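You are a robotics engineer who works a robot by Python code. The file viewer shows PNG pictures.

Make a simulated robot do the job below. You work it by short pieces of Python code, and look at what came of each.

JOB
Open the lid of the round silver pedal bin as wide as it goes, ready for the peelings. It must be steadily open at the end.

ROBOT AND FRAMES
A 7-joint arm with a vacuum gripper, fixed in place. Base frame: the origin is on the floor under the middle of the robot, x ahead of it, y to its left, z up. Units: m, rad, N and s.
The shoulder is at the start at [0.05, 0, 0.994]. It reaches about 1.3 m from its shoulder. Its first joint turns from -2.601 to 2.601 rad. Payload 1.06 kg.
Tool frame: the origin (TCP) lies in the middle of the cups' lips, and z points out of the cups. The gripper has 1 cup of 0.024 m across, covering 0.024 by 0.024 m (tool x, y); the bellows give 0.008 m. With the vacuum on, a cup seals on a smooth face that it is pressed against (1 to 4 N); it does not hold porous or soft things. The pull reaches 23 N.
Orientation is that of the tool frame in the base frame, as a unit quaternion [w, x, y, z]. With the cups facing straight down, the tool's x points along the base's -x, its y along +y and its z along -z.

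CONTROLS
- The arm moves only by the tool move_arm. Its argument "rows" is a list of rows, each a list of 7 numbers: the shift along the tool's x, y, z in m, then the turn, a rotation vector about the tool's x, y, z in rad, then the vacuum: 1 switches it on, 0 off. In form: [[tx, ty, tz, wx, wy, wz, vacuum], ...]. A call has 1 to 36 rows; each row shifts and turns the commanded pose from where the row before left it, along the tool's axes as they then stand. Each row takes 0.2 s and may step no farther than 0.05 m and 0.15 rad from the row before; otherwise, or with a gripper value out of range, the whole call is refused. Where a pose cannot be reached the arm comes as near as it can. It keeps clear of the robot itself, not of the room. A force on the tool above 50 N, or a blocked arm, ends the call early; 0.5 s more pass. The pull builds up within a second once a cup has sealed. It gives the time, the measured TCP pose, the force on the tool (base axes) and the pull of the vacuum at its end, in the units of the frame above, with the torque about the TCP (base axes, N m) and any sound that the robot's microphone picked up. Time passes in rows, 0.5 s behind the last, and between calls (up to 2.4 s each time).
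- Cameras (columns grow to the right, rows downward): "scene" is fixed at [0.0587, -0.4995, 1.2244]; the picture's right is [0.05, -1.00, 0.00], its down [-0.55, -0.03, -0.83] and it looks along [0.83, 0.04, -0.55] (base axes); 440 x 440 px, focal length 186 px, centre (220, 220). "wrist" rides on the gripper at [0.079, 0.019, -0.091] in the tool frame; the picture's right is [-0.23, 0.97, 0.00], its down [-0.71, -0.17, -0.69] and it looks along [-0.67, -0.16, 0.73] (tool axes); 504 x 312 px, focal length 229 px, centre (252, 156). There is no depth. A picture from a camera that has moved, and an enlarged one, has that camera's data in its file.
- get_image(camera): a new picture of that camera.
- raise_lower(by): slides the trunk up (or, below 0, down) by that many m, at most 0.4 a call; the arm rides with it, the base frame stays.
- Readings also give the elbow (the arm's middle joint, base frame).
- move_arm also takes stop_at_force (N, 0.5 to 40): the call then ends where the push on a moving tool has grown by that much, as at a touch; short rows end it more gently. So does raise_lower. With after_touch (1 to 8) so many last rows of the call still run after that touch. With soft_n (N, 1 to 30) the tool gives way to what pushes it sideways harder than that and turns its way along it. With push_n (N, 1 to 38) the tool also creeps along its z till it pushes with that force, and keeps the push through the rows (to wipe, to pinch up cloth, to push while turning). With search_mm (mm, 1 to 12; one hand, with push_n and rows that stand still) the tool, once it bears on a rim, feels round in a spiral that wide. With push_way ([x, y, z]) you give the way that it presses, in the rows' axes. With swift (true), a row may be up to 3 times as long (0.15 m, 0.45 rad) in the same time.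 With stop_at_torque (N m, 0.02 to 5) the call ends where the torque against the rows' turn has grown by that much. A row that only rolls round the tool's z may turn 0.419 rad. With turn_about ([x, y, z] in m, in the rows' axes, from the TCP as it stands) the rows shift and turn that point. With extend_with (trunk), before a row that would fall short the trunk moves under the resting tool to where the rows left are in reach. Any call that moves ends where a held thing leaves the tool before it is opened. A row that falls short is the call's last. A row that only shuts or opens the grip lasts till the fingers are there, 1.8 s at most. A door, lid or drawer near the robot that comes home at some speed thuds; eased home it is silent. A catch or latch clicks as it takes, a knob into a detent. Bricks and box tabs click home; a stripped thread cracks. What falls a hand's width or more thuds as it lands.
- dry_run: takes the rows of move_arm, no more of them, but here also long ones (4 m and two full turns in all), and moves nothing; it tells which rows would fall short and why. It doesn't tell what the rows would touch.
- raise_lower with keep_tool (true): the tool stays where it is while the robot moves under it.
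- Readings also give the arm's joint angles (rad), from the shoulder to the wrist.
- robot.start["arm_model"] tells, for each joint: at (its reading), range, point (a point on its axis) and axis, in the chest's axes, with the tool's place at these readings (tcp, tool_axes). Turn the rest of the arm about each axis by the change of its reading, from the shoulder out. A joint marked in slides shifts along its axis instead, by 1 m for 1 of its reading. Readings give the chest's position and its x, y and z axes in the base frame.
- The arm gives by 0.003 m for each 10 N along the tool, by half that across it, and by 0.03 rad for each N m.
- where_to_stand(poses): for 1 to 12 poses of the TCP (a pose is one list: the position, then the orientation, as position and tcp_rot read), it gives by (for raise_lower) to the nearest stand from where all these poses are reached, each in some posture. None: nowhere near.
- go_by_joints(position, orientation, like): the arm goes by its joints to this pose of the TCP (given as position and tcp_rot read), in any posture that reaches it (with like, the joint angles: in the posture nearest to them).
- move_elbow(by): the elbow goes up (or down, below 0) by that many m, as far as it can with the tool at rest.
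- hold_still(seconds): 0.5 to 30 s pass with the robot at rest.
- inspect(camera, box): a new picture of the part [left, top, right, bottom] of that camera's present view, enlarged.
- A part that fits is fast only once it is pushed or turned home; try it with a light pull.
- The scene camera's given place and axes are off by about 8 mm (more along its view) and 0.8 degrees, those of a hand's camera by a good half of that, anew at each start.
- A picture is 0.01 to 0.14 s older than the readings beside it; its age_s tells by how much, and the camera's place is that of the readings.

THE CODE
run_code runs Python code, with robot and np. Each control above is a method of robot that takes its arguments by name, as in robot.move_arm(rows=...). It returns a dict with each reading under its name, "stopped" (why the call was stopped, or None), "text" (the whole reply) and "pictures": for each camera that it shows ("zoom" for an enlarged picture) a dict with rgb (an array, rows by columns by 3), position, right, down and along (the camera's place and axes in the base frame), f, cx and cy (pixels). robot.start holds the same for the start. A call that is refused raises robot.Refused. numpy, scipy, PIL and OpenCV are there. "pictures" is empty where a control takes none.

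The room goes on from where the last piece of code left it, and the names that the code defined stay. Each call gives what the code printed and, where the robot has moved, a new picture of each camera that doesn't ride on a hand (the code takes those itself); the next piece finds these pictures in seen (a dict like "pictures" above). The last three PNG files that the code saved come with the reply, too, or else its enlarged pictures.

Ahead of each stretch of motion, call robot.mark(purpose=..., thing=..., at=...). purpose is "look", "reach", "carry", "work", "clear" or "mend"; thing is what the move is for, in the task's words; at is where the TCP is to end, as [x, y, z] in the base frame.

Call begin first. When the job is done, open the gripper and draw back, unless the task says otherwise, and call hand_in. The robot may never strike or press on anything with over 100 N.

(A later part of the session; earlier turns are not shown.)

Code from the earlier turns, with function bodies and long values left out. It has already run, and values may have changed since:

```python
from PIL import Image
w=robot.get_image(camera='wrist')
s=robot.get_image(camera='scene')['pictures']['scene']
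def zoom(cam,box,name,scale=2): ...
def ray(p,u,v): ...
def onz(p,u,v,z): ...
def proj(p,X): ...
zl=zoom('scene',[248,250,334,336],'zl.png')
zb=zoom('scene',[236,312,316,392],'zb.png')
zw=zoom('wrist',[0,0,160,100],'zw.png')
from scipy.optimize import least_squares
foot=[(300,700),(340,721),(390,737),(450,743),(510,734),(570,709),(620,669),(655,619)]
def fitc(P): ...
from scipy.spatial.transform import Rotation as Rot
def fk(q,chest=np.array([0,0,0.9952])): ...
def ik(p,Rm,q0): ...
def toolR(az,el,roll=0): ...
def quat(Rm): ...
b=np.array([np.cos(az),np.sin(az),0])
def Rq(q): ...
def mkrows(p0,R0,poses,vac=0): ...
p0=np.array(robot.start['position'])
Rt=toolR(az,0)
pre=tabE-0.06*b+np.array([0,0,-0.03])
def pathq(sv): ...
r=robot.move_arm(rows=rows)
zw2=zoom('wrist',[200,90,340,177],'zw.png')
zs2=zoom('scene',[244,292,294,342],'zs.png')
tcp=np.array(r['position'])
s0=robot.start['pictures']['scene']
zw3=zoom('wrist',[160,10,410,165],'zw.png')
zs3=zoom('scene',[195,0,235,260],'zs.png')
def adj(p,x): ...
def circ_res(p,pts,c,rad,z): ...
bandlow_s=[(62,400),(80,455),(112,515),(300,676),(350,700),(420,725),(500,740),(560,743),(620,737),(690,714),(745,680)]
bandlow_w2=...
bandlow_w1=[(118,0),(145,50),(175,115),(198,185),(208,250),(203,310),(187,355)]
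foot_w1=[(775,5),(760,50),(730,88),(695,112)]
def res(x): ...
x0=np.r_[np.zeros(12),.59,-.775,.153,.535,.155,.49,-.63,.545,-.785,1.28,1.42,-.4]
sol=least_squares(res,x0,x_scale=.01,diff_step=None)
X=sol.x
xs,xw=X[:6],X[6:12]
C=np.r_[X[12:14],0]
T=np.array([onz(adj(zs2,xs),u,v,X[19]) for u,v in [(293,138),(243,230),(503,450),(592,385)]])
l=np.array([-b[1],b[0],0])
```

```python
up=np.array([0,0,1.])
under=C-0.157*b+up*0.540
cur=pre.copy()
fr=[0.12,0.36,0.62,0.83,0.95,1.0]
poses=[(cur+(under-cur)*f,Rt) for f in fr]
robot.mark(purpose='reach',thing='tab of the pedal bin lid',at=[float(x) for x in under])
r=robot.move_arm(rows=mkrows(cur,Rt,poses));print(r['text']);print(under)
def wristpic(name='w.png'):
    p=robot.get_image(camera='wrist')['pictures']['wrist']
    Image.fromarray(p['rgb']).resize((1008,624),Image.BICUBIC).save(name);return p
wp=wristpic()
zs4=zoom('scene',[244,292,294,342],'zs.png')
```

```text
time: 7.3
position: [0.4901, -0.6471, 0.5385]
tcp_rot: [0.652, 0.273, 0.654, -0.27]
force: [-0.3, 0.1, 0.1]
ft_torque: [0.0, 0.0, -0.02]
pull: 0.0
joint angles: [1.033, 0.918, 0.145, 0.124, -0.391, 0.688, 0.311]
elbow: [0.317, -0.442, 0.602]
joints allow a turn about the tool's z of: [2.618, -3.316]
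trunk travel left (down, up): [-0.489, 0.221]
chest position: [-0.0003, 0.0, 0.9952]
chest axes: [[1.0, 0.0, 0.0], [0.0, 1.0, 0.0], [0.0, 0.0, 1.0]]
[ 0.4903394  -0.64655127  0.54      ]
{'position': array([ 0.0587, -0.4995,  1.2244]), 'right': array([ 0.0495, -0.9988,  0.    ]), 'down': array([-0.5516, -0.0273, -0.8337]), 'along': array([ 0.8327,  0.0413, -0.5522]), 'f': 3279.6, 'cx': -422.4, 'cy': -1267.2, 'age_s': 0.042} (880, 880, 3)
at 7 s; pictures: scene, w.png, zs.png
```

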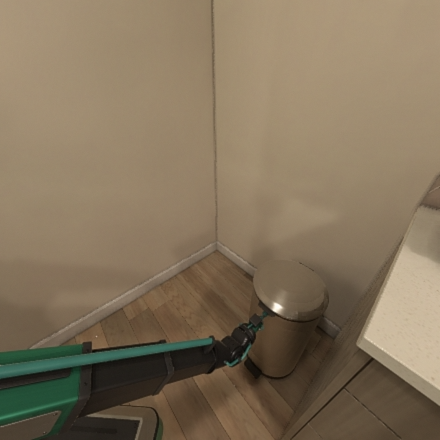

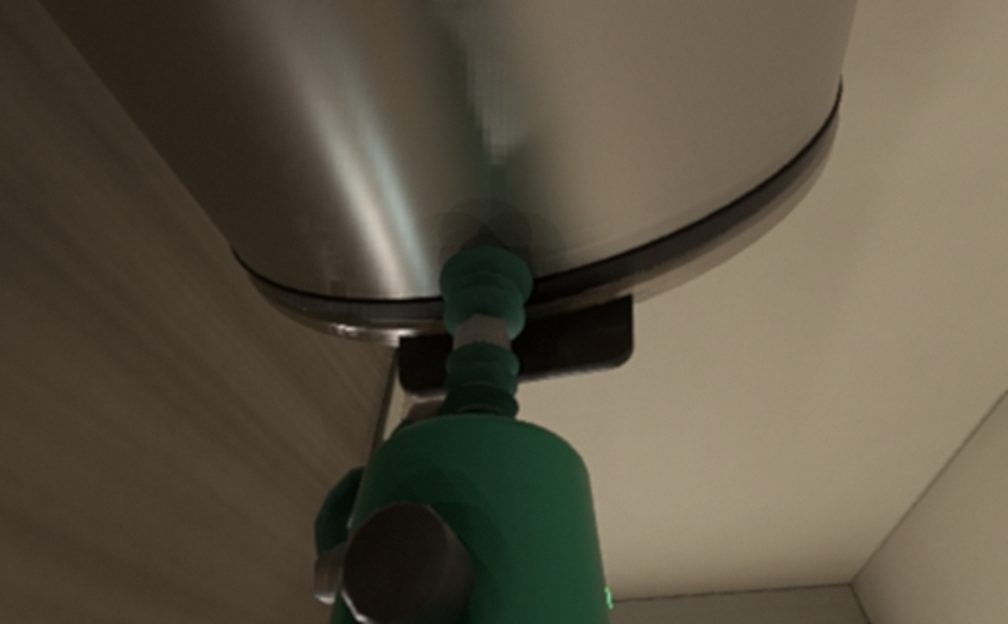

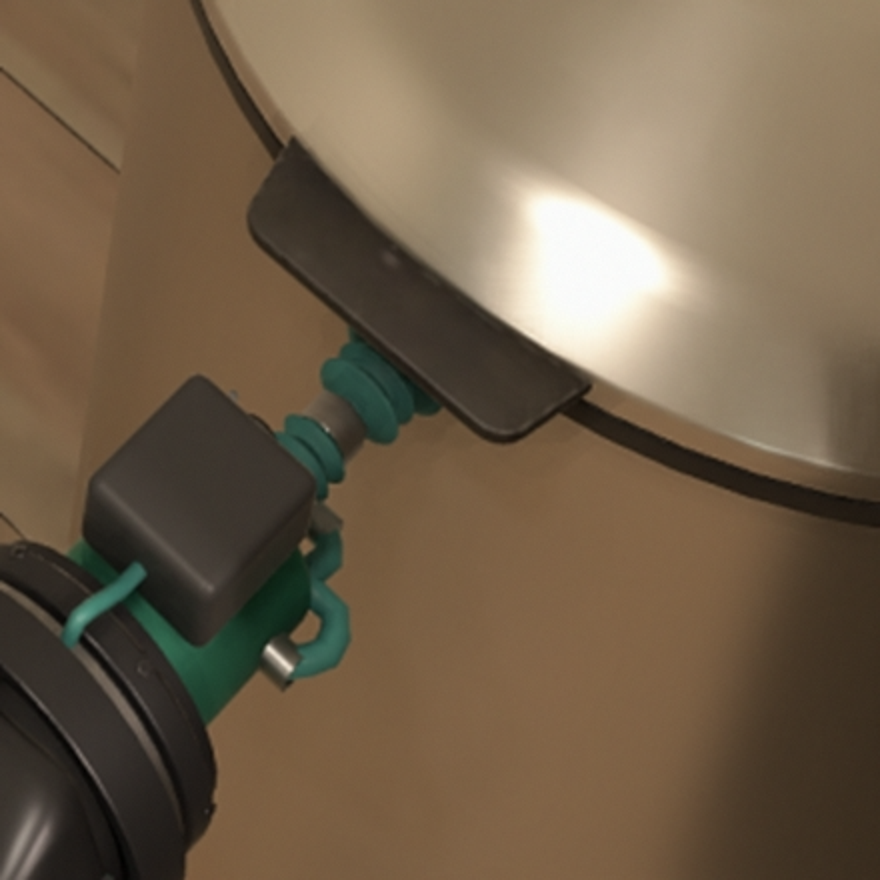

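```python
Hh=C+0.153*b+up*0.560
def arc(deg,R=0.310):
    t=np.radians(deg);return Hh-b*R*np.cos(t)+up*(R*np.sin(t)-0.012)
angs=[-0.5,0.5,1.8,3.6,6,9,12.5,16,19.5,23,26.5,30,33.5,37,40,42.5,44.2,45]
Rs=np.interp(angs,[0,10,45],[0.310,0.309,0.308])
poses=[(arc(a,R),Rt) for a,R in zip(angs,Rs)]
cur=under
robot.mark(purpose='work',thing='lid of the pedal bin',at=[float(x) for x in poses[-1][0]])
r=robot.move_arm(rows=mkrows(cur,Rt,poses));print(r['text']);cur=poses[-1][0];print(cur)
wp=wristpic()
zs5=zoom('scene',[225,220,365,390],'zs.png')
```

```text
time: 11.2
position: [0.5552, -0.7106, 0.7648]
tcp_rot: [0.652, 0.273, 0.654, -0.269]
force: [-0.9, -0.3, -0.6]
ft_torque: [-0.03, 0.03, 0.0]
pull: 0.0
joint angles: [0.998, 1.248, 0.129, 0.112, -0.597, 0.38, 0.565]
elbow: [0.3685, -0.493, 0.7956]
joints allow a turn about the tool's z of: [2.443, -3.491]
trunk travel left (down, up): [-0.489, 0.221]
chest position: [-0.0003, 0.0, 0.9952]
chest axes: [[1.0, 0.0, 0.0], [0.0, 1.0, 0.0001], [0.0, -0.0001, 1.0]]
[ 0.5555425  -0.71175437  0.76578889]
{'position': array([ 0.0587, -0.4995,  1.2244]), 'right': array([ 0.0495, -0.9988,  0.    ]), 'down': array([-0.5516, -0.0273, -0.8337]), 'along': array([ 0.8327,  0.0413, -0.5522]), 'f': 964.6, 'cx': 51.8, 'cy': 0.0, 'age_s': 0.087} (880, 880, 3)
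at 11 s; pictures: scene, w.png, zs.png
```

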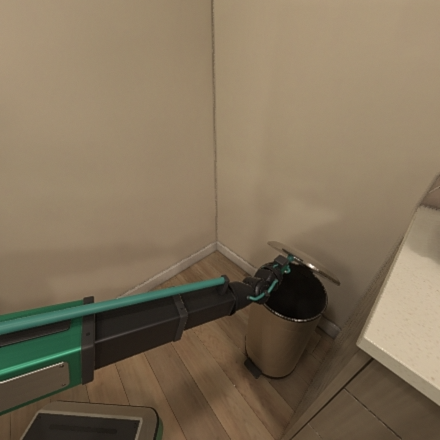

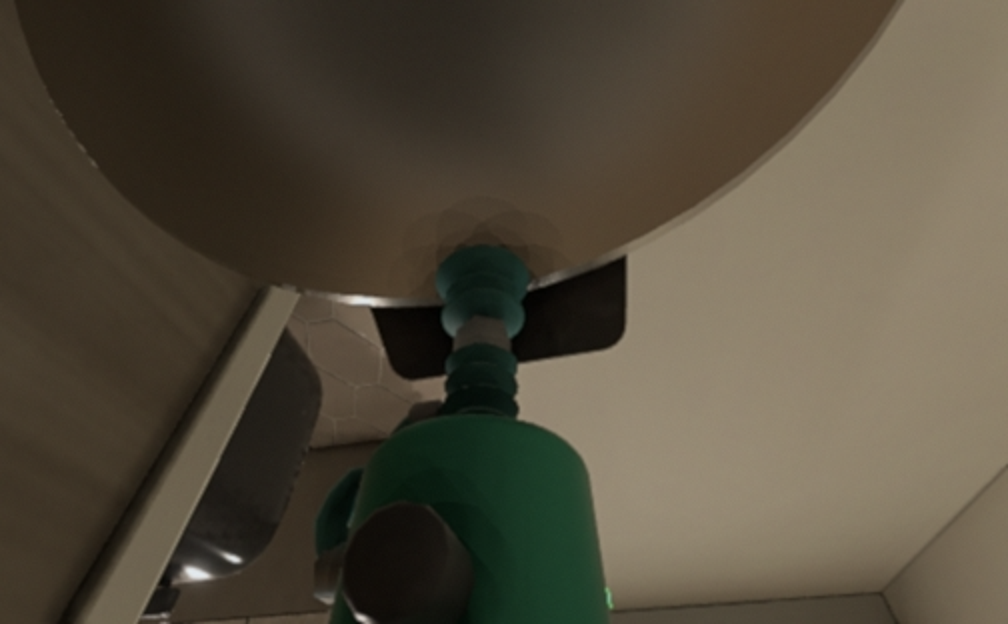

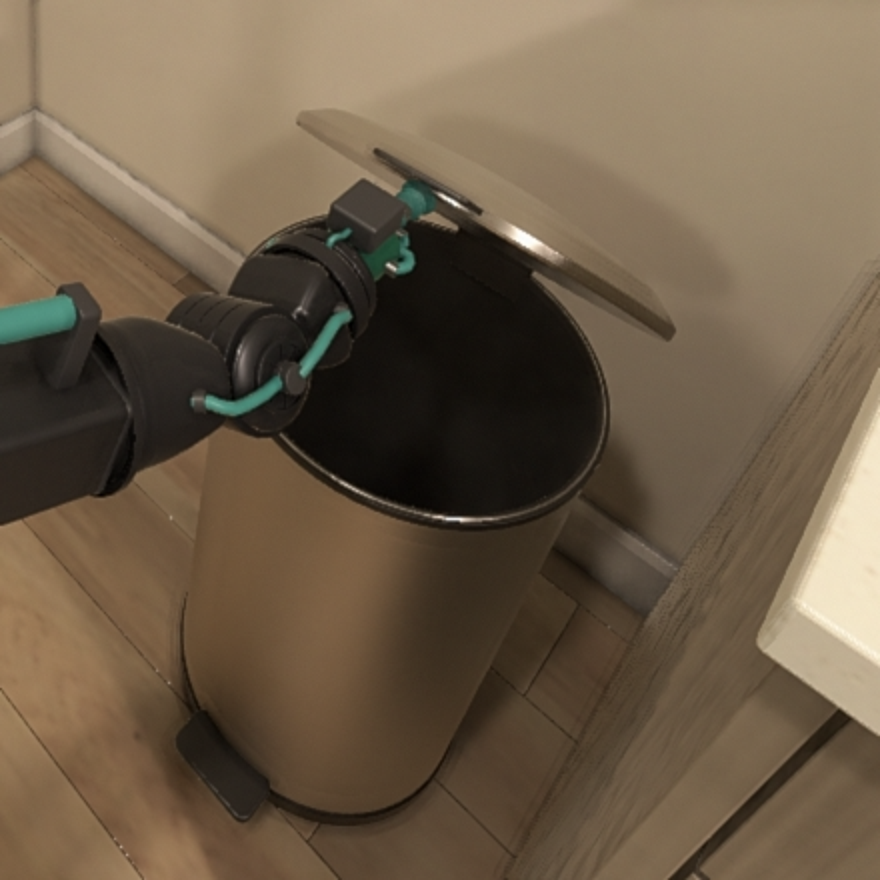

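```python
angs=[46,48,51,54.5,58,61.5,65,68,70.5,72.5,74]
poses=[(arc(a,0.308),Rt) for a in angs]
robot.mark(purpose='work',thing='lid of the pedal bin',at=[float(x) for x in arc(88,0.308)])
r=robot.move_arm(rows=mkrows(cur,Rt,poses));print(r['position'],r['force'],r['stopped']);cur=poses[-1][0]
if r['stopped'] is None and np.linalg.norm(r['force'])<2.5:
    poses=[(arc(a,0.308),Rt) for a in np.linspace(74,88,16)[1:]]
    r=robot.move_arm(rows=mkrows(cur,Rt,poses),stop_at_force=2.0);print(r['text']);cur=poses[-1][0];print(cur)
wp=wristpic()
zs6=zoom('scene',[225,190,385,390],'zs.png')
```

```text
[0.6504, -0.806, 0.8428] [-0.4, 0.5, 0.6] None
time: 17.3
position: [0.702, -0.8579, 0.8544]
tcp_rot: [0.652, 0.273, 0.654, -0.27]
force: [0.3, -0.9, -0.2]
ft_torque: [-0.02, 0.0, 0.01]
pull: 0.1
joint angles: [0.949, 1.414, 0.218, 0.201, -0.817, 0.222, 0.808]
elbow: [0.5077, -0.6407, 0.8704]
joints allow a turn about the tool's z of: [2.269, -3.84]
trunk travel left (down, up): [-0.489, 0.221]
chest position: [-0.0004, 0.0, 0.9952]
chest axes: [[1.0, 0.0, 0.0001], [0.0, 1.0, 0.0001], [-0.0001, -0.0001, 1.0]]
[ 0.70194178 -0.85815365  0.85581237]
{'position': array([ 0.0587, -0.4995,  1.2244]), 'right': array([ 0.0495, -0.9988,  0.    ]), 'down': array([-0.5516, -0.0273, -0.8337]), 'along': array([ 0.8327,  0.0413, -0.5522]), 'f': 819.8, 'cx': 66.0, 'cy': 132.0, 'age_s': 0.072} (880, 880, 3)
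at 17 s; pictures: scene, w.png, zs.png
```

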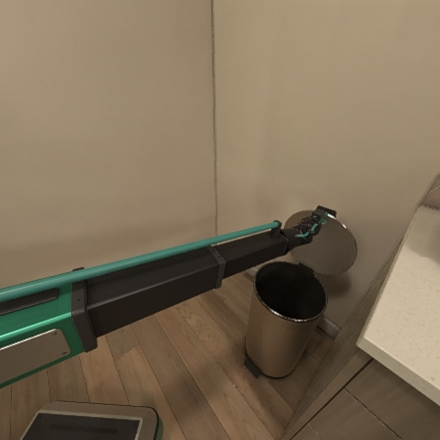

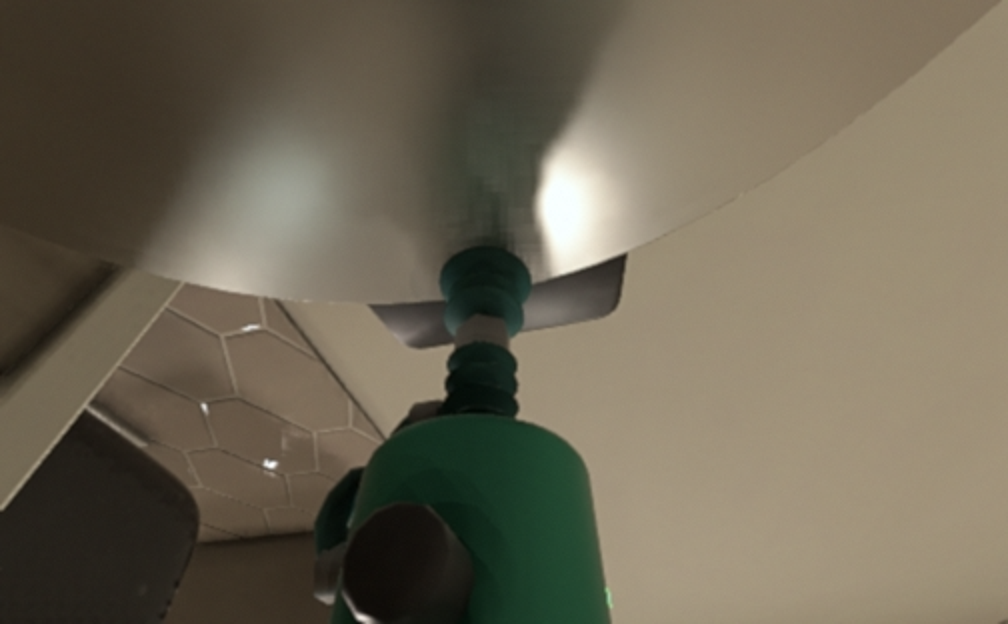

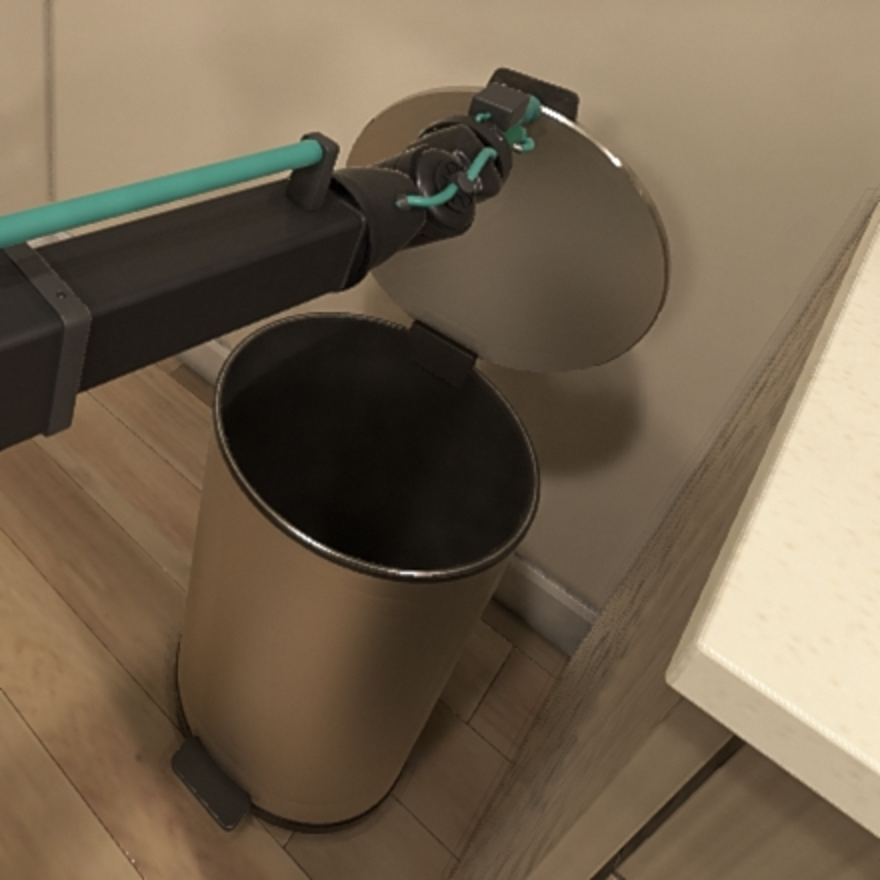

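```python
poses=[(arc(a,0.308),Rt) for a in np.linspace(88,100,16)[1:]]
robot.mark(purpose='work',thing='lid of the pedal bin',at=[float(x) for x in poses[-1][0]])
r=robot.move_arm(rows=mkrows(cur,Rt,poses),stop_at_force=1.5);print(r['text']);print(poses[-1][0])
def ang(p):
    d=np.array(p)+up*0.012-Hh;return np.degrees(np.arctan2(d[2],-d@b))
print(ang(r['position']))
wp=wristpic()
zs7=zoom('scene',[225,190,385,390],'zs.png')
```

```text
time: 19.4
position: [0.7198, -0.8774, 0.8543]
tcp_rot: [0.652, 0.273, 0.654, -0.269]
force: [-0.4, 0.4, 0.9]
ft_torque: [0.0, 0.03, 0.0]
pull: 0.0
joint angles: [0.946, 1.419, 0.23, 0.213, -0.822, 0.215, 0.813]
elbow: [0.5239, -0.6618, 0.869]
joints allow a turn about the tool's z of: [2.269, -3.84]
trunk travel left (down, up): [-0.489, 0.221]
chest position: [-0.0004, 0.0001, 0.9952]
chest axes: [[1.0, 0.0, 0.0001], [0.0, 1.0, 0.0], [-0.0001, 0.0, 1.0]]
stopped in row 8: the force on the tool changed by as much as was asked; the commanded pose now lies on the row's line, as far along as the tool got
[ 0.74736114 -0.90357302  0.85132079]
92.89465682773827
{'position': array([ 0.0587, -0.4995,  1.2244]), 'right': array([ 0.0495, -0.9988,  0.    ]), 'down': array([-0.5516, -0.0273, -0.8337]), 'along': array([ 0.8327,  0.0413, -0.5522]), 'f': 819.8, 'cx': 66.0, 'cy': 132.0, 'age_s': 0.085} (880, 880, 3)
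at 19 s; pictures: scene, w.png, zs.png
```

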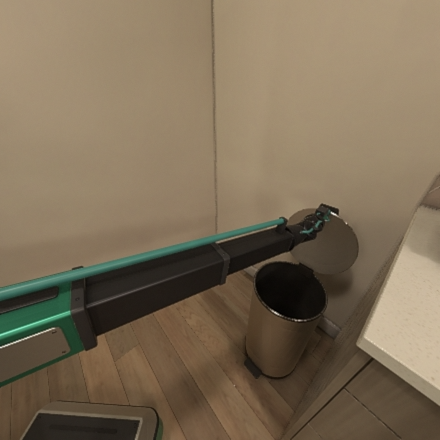

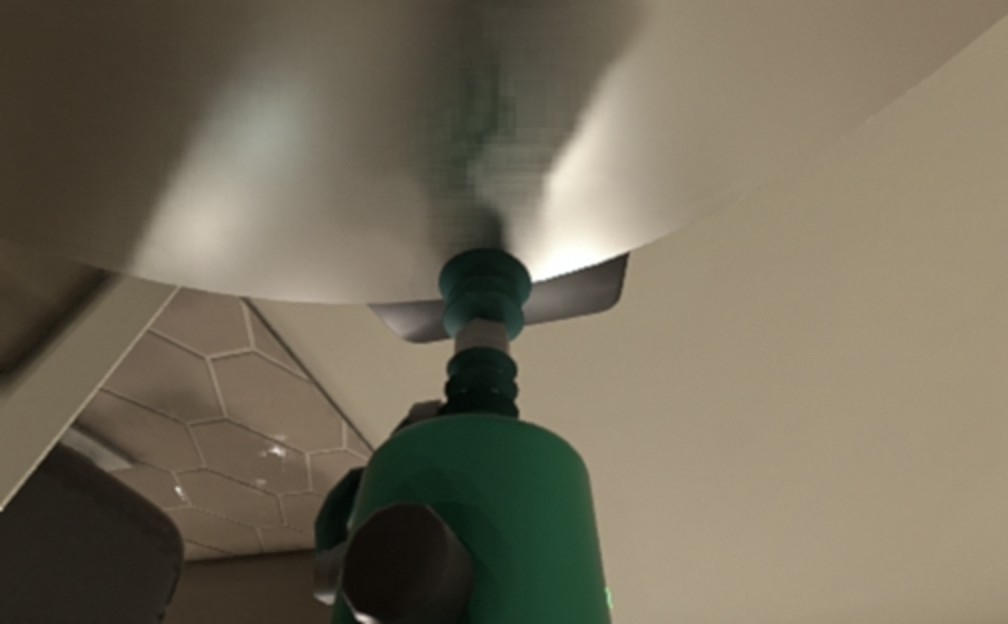

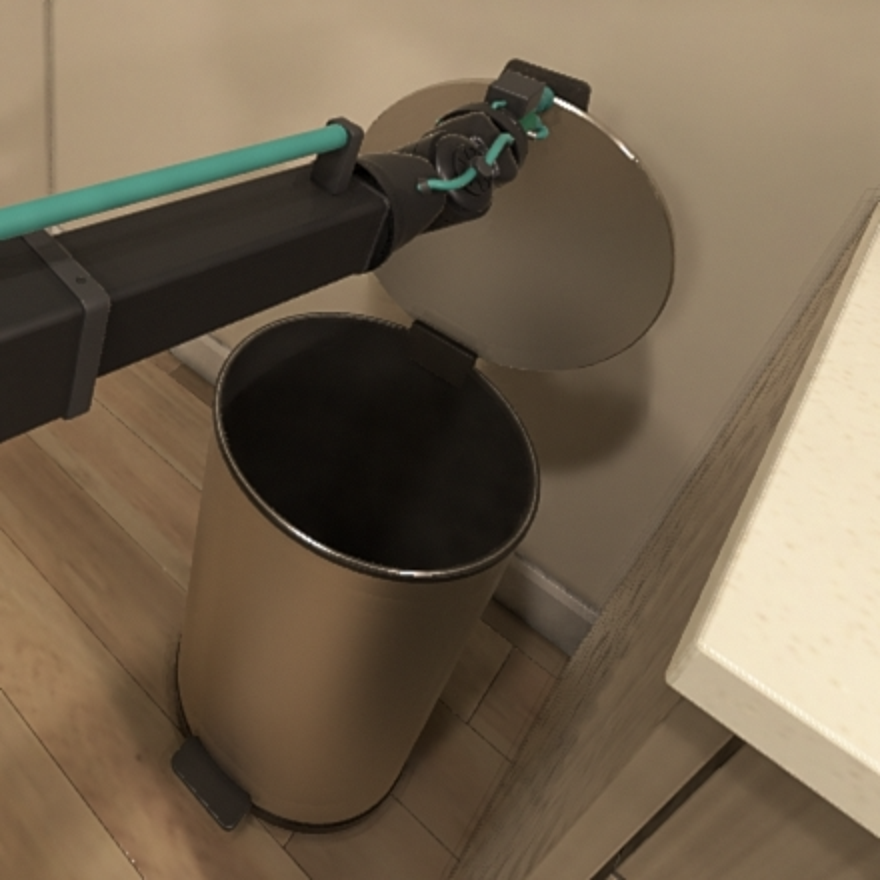

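```python
h=robot.hold_still(seconds=1.5);print(h['text']);print('along push',np.array(h['force'])@b)
zw5=zoom('wrist',[170,100,330,215],'zw.png')
zs8=zoom('scene',[225,190,385,390],'zs.png')
d=np.abs(zs8['rgb'].astype(int)-zs6['rgb'].astype(int)).sum(2)
Image.fromarray(np.clip(d*3,0,255).astype(np.uint8)).save('d.png')
```

```text
time: 20.9
position: [0.7198, -0.8774, 0.8544]
tcp_rot: [0.653, 0.272, 0.654, -0.27]
force: [-0.7, 1.1, 0.6]
mean force: [-0.44, 0.66, 0.19]
ft_torque: [0.02, -0.01, -0.01]
pull: 0.0
joint angles: [0.946, 1.419, 0.23, 0.213, -0.82, 0.215, 0.812]
elbow: [0.5239, -0.6618, 0.869]
trunk travel left (down, up): [-0.489, 0.221]
chest position: [-0.0004, 0.0001, 0.9952]
chest axes: [[1.0, 0.0, 0.0001], [0.0, 1.0, 0.0], [-0.0001, 0.0, 1.0]]
along push -1.2727922061357855
{'position': array([ 0.67  , -0.7988,  0.7771]), 'right': array([0.6901, 0.6832, 0.2387]), 'down': array([-0.6043,  0.3623,  0.7096]), 'along': array([ 0.3984, -0.6339,  0.6629]), 'f': 1242.4, 'cx': 514.8, 'cy': 303.8, 'age_s': 0.026} (624, 1008, 3)
{'position': array([ 0.0587, -0.4995,  1.2244]), 'right': array([ 0.0495, -0.9988,  0.    ]), 'down': array([-0.5516, -0.0273, -0.8337]), 'along': array([ 0.8327,  0.0413, -0.5522]), 'f': 819.8, 'cx': 66.0, 'cy': 132.0, 'age_s': 0.056} (880, 880, 3)
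at 21 s; pictures: scene, zw.png, zs.png, d.png
```

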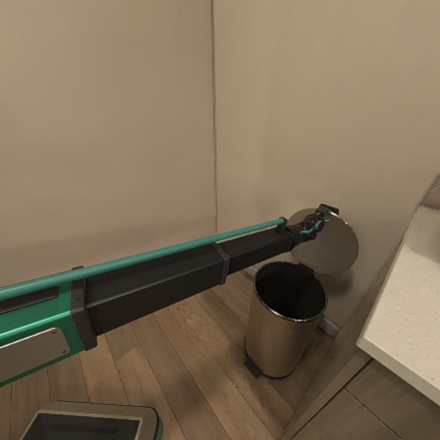

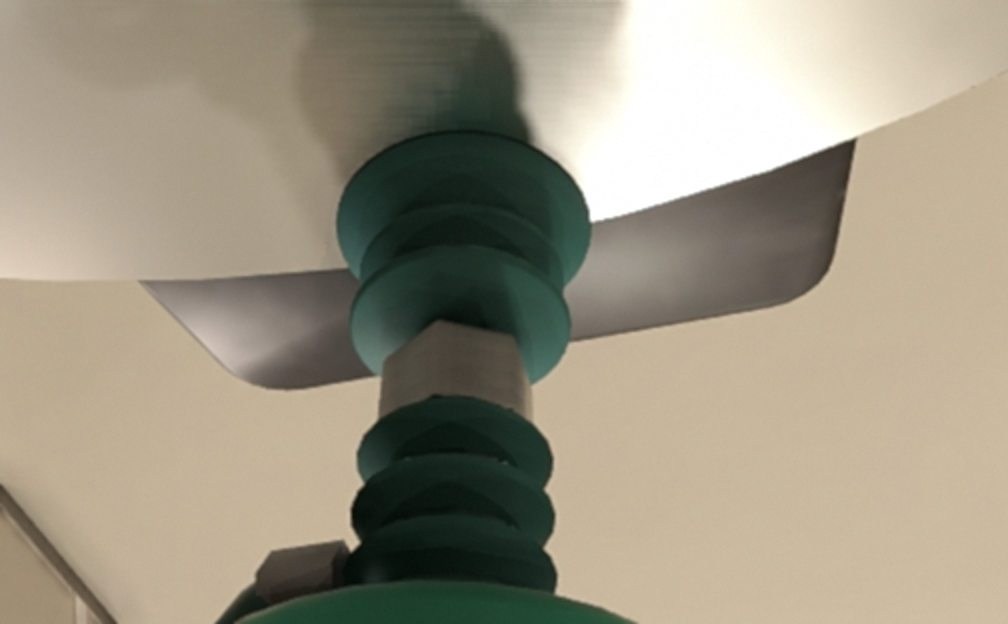

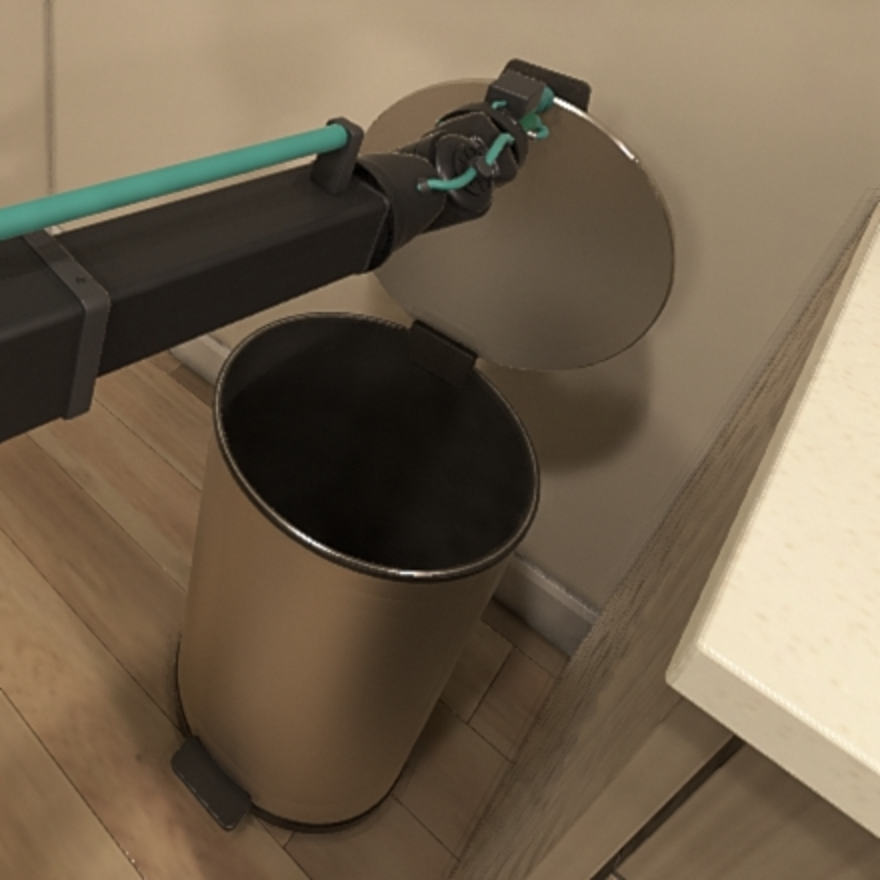

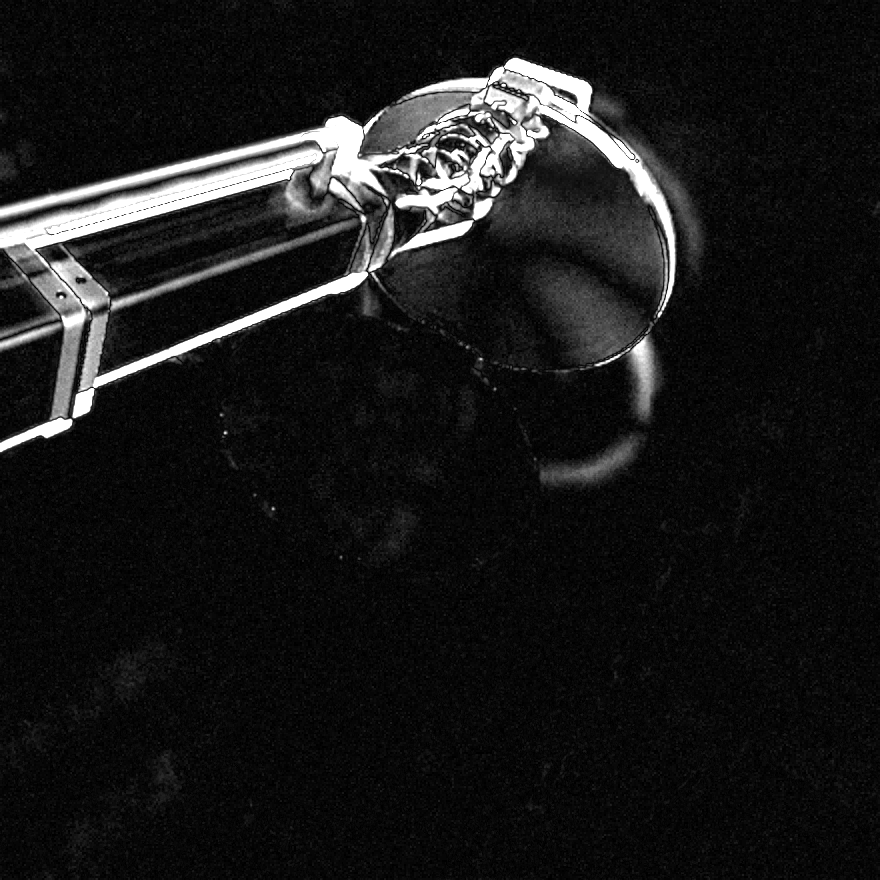

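```python
cur=np.array(h['position']);Rc=Rq(h['tcp_rot']);Rc=Rt
back=cur-0.05*b-0.003*up
poses=[(cur+(back-cur)*f,Rt) for f in [0.04,0.12,0.28,0.5,0.72,0.9,1.0]]
robot.mark(purpose='clear',thing='lid of the pedal bin',at=[float(x) for x in back])
r=robot.move_arm(rows=mkrows(cur,Rt,poses));print(r['text']);cur=back
za=zoom('scene',[225,190,385,390],'za.png')
h=robot.hold_still(seconds=2);print(h['text'])
zs9=zoom('scene',[225,190,385,390],'zs.png')
wp=wristpic()
d=np.abs(zs9['rgb'].astype(int)-zs8['rgb'].astype(int)).sum(2)
Image.fromarray(np.clip(d*3,0,255).astype(np.uint8)).save('d.png')
```

```text
time: 22.7
position: [0.6851, -0.8418, 0.8518]
tcp_rot: [0.652, 0.273, 0.653, -0.27]
force: [0.1, -0.7, -0.1]
ft_torque: [-0.05, -0.03, 0.01]
pull: 0.1
joint angles: [0.955, 1.408, 0.206, 0.188, -0.813, 0.23, 0.803]
elbow: [0.4865, -0.6229, 0.8691]
joints allow a turn about the tool's z of: [2.269, -3.84]
trunk travel left (down, up): [-0.489, 0.221]
chest position: [-0.0004, 0.0001, 0.9952]
chest axes: [[1.0, 0.0, 0.0001], [0.0, 1.0, 0.0], [-0.0001, 0.0, 1.0]]
{'position': array([ 0.0587, -0.4995,  1.2244]), 'right': array([ 0.0495, -0.9988,  0.    ]), 'down': array([-0.5516, -0.0273, -0.8337]), 'along': array([ 0.8327,  0.0413, -0.5522]), 'f': 819.8, 'cx': 66.0, 'cy': 132.0, 'age_s': 0.088} (880, 880, 3)
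time: 24.7
position: [0.6853, -0.8421, 0.8518]
tcp_rot: [0.652, 0.274, 0.653, -0.27]
force: [-0.7, 0.6, 0.6]
mean force: [0.06, 0.1, 0.17]
ft_torque: [-0.01, 0.03, 0.0]
pull: 0.0
joint angles: [0.955, 1.408, 0.206, 0.188, -0.813, 0.23, 0.803]
elbow: [0.4932, -0.6248, 0.8696]
trunk travel left (down, up): [-0.489, 0.221]
chest position: [-0.0003, 0.0, 0.9952]
chest axes: [[1.0, 0.0, 0.0], [0.0, 1.0, 0.0001], [0.0, -0.0001, 1.0]]
{'position': array([ 0.0587, -0.4995,  1.2244]), 'right': array([ 0.0495, -0.9988,  0.    ]), 'down': array([-0.5516, -0.0273, -0.8337]), 'along': array([ 0.8327,  0.0413, -0.5522]), 'f': 819.8, 'cx': 66.0, 'cy': 132.0, 'age_s': 0.094} (880, 880, 3)
at 25 s; pictures: scene, zs.png, w.png, d.png
```

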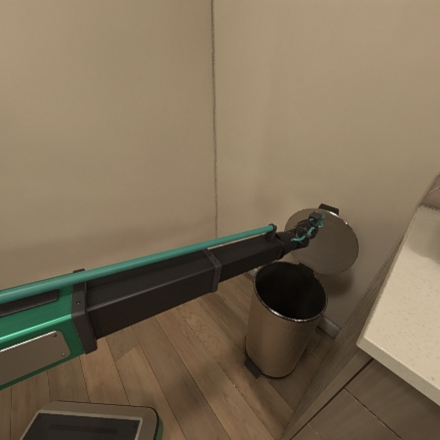

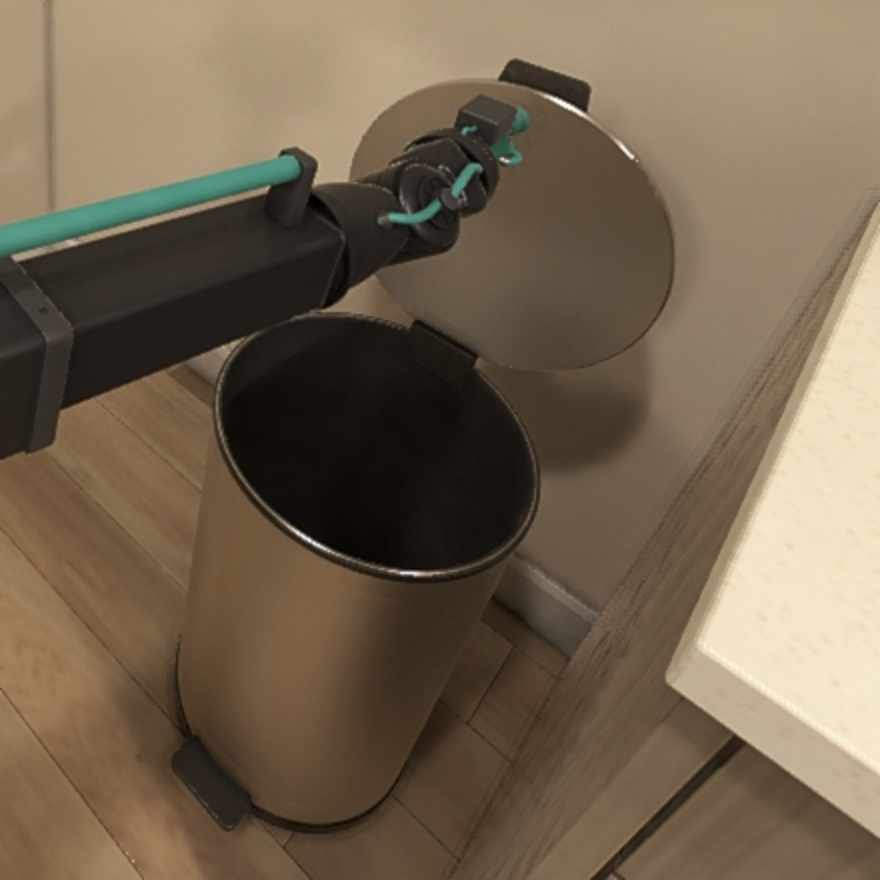

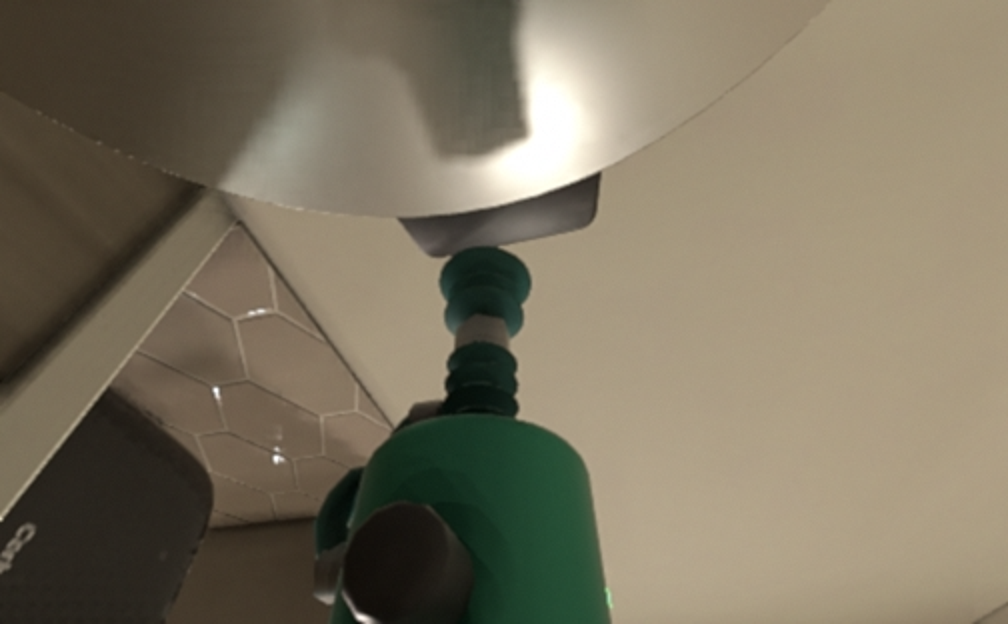

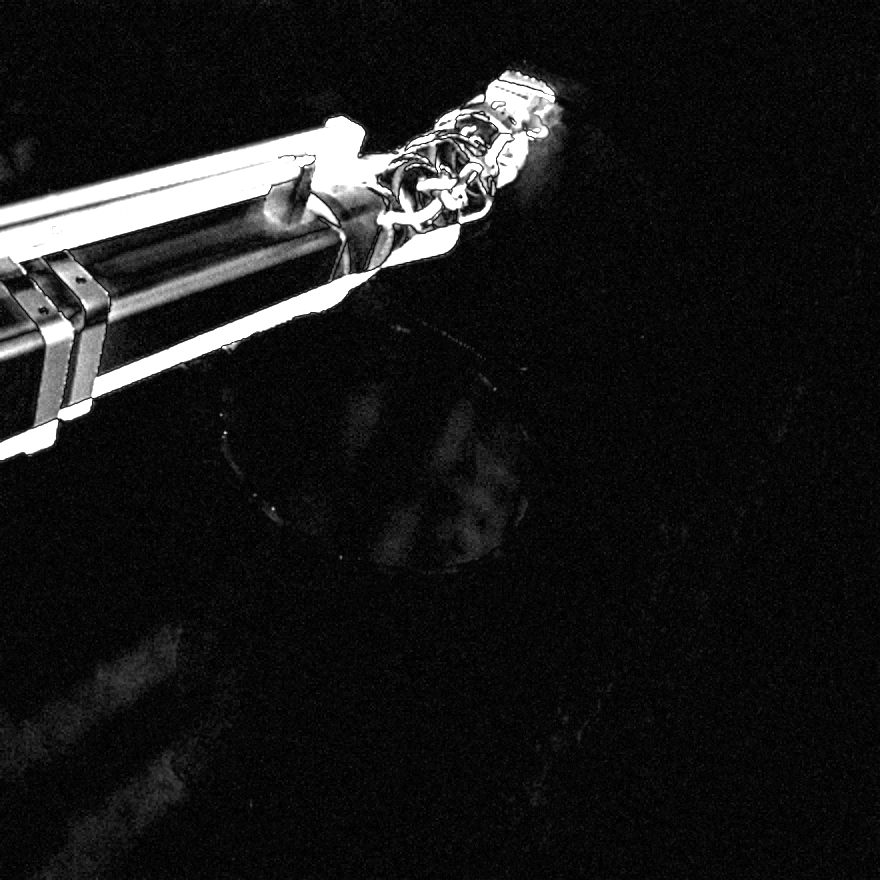

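```python
end=cur-0.30*b+0.02*up
vel=np.array([1,2,3,4,4,4,4,4,3,2,1.]);fr=np.cumsum(vel)/vel.sum()
rows=mkrows(cur,Rt,[(cur+(end-cur)*f,Rt) for f in fr])
dr=robot.dry_run(rows=rows)['text'];print(dr)
if 'every row' in dr:
    robot.mark(purpose='clear',thing='lid of the pedal bin',at=[float(x) for x in end])
    r=robot.move_arm(rows=rows);print(r['text'])
    h=robot.hold_still(seconds=2)
    zs10=zoom('scene',[225,190,385,390],'zs.png')
    d=np.abs(zs10['rgb'].astype(int)-zs9['rgb'].astype(int)).sum(2)
    Image.fromarray(np.clip(d*3,0,255).astype(np.uint8)).save('d.png')
    zb2=zoom('scene',[236,312,316,392],'zb.png')
```

```text
every row is in reach
time: 27.3
position: [0.474, -0.6316, 0.8717]
tcp_rot: [0.652, 0.274, 0.653, -0.271]
force: [-0.2, 0.0, 0.1]
ft_torque: [-0.01, 0.02, 0.0]
pull: 0.0
joint angles: [1.044, 1.36, 0.061, 0.044, -0.899, 0.328, 0.874]
elbow: [0.2893, -0.4081, 0.8908]
joints allow a turn about the tool's z of: [2.094, -3.84]
trunk travel left (down, up): [-0.489, 0.221]
chest position: [-0.0003, 0.0, 0.9952]
chest axes: [[1.0, 0.0, 0.0], [0.0, 1.0, 0.0001], [0.0, -0.0001, 1.0]]
{'position': array([ 0.0587, -0.4995,  1.2244]), 'right': array([ 0.0495, -0.9988,  0.    ]), 'down': array([-0.5516, -0.0273, -0.8337]), 'along': array([ 0.8327,  0.0413, -0.5522]), 'f': 819.8, 'cx': 66.0, 'cy': 132.0, 'age_s': 0.041} (880, 880, 3)
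{'position': array([ 0.0587, -0.4995,  1.2244]), 'right': array([ 0.0495, -0.9988,  0.    ]), 'down': array([-0.5516, -0.0273, -0.8337]), 'along': array([ 0.8327,  0.0413, -0.5522]), 'f': 2049.8, 'cx': -176.0, 'cy': -1012.0, 'age_s': 0.041} (880, 880, 3)
at 29 s; pictures: scene, zs.png, d.png, zb.png
```

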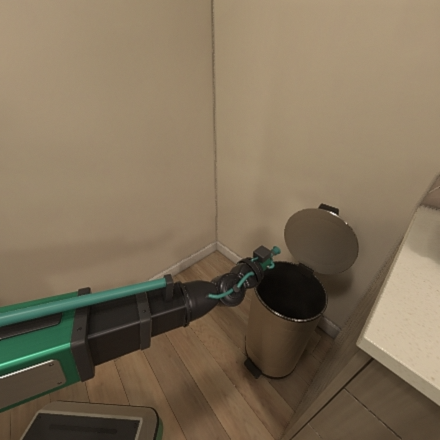

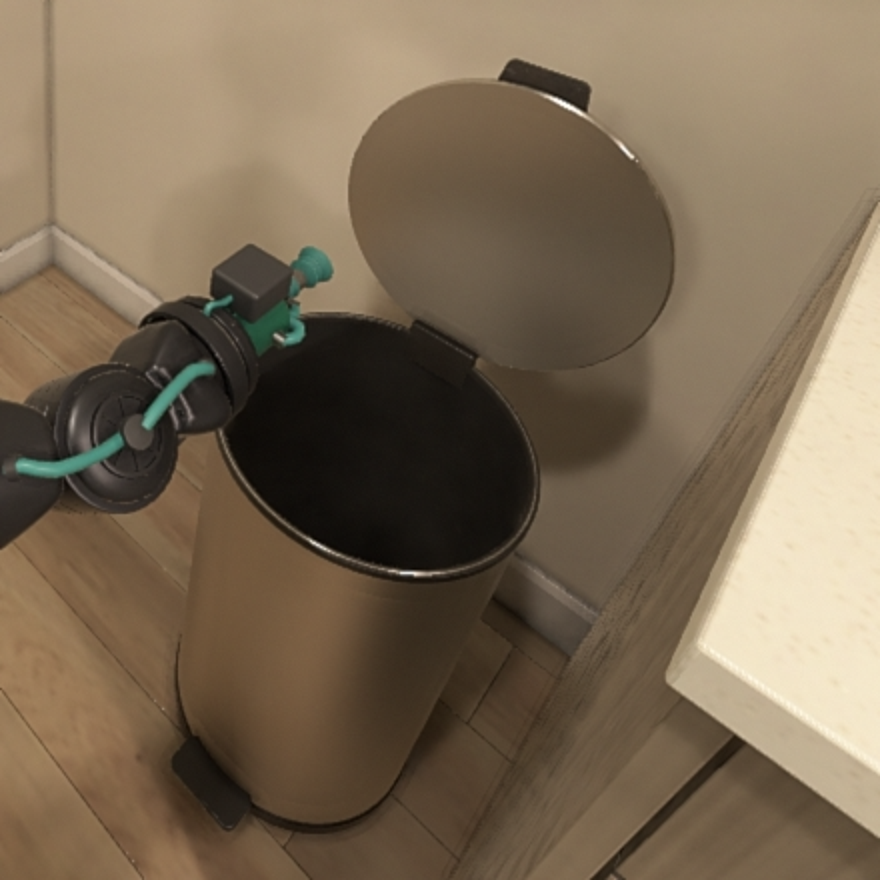

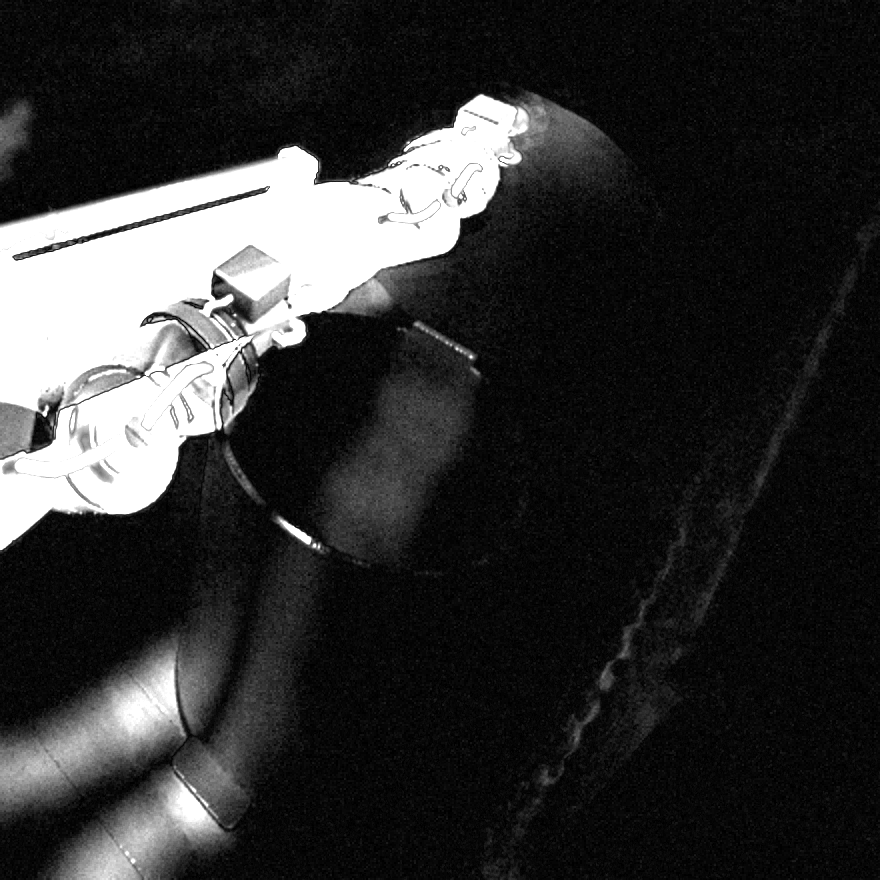

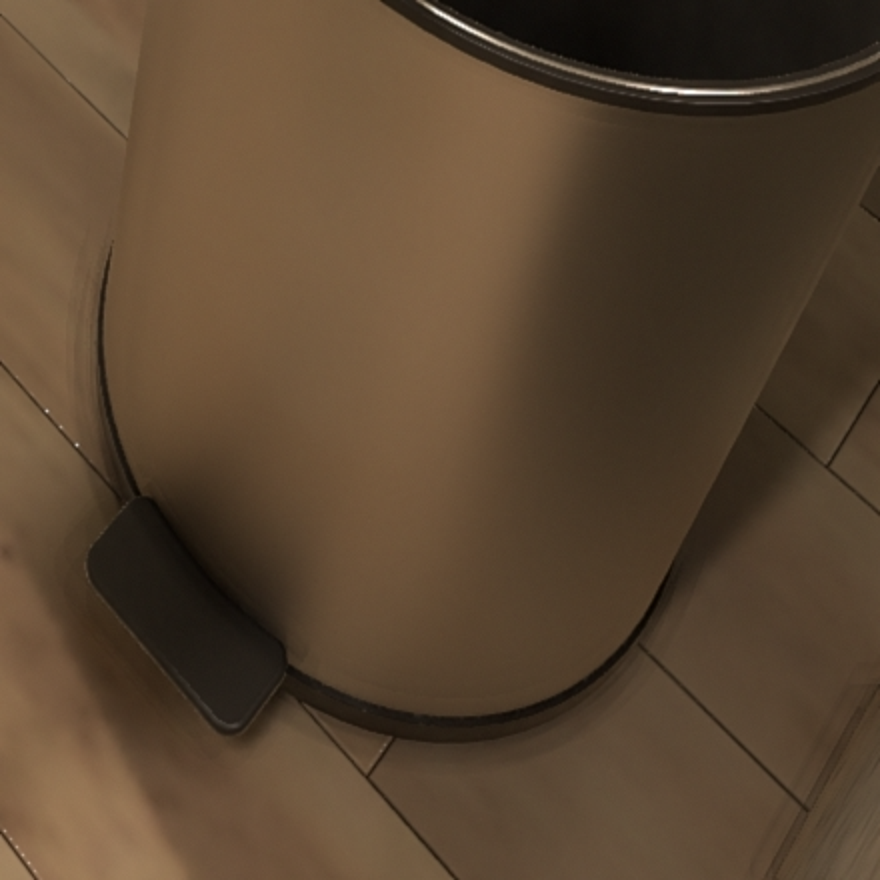

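Request:
hand_in()

```text
Handed in.
```

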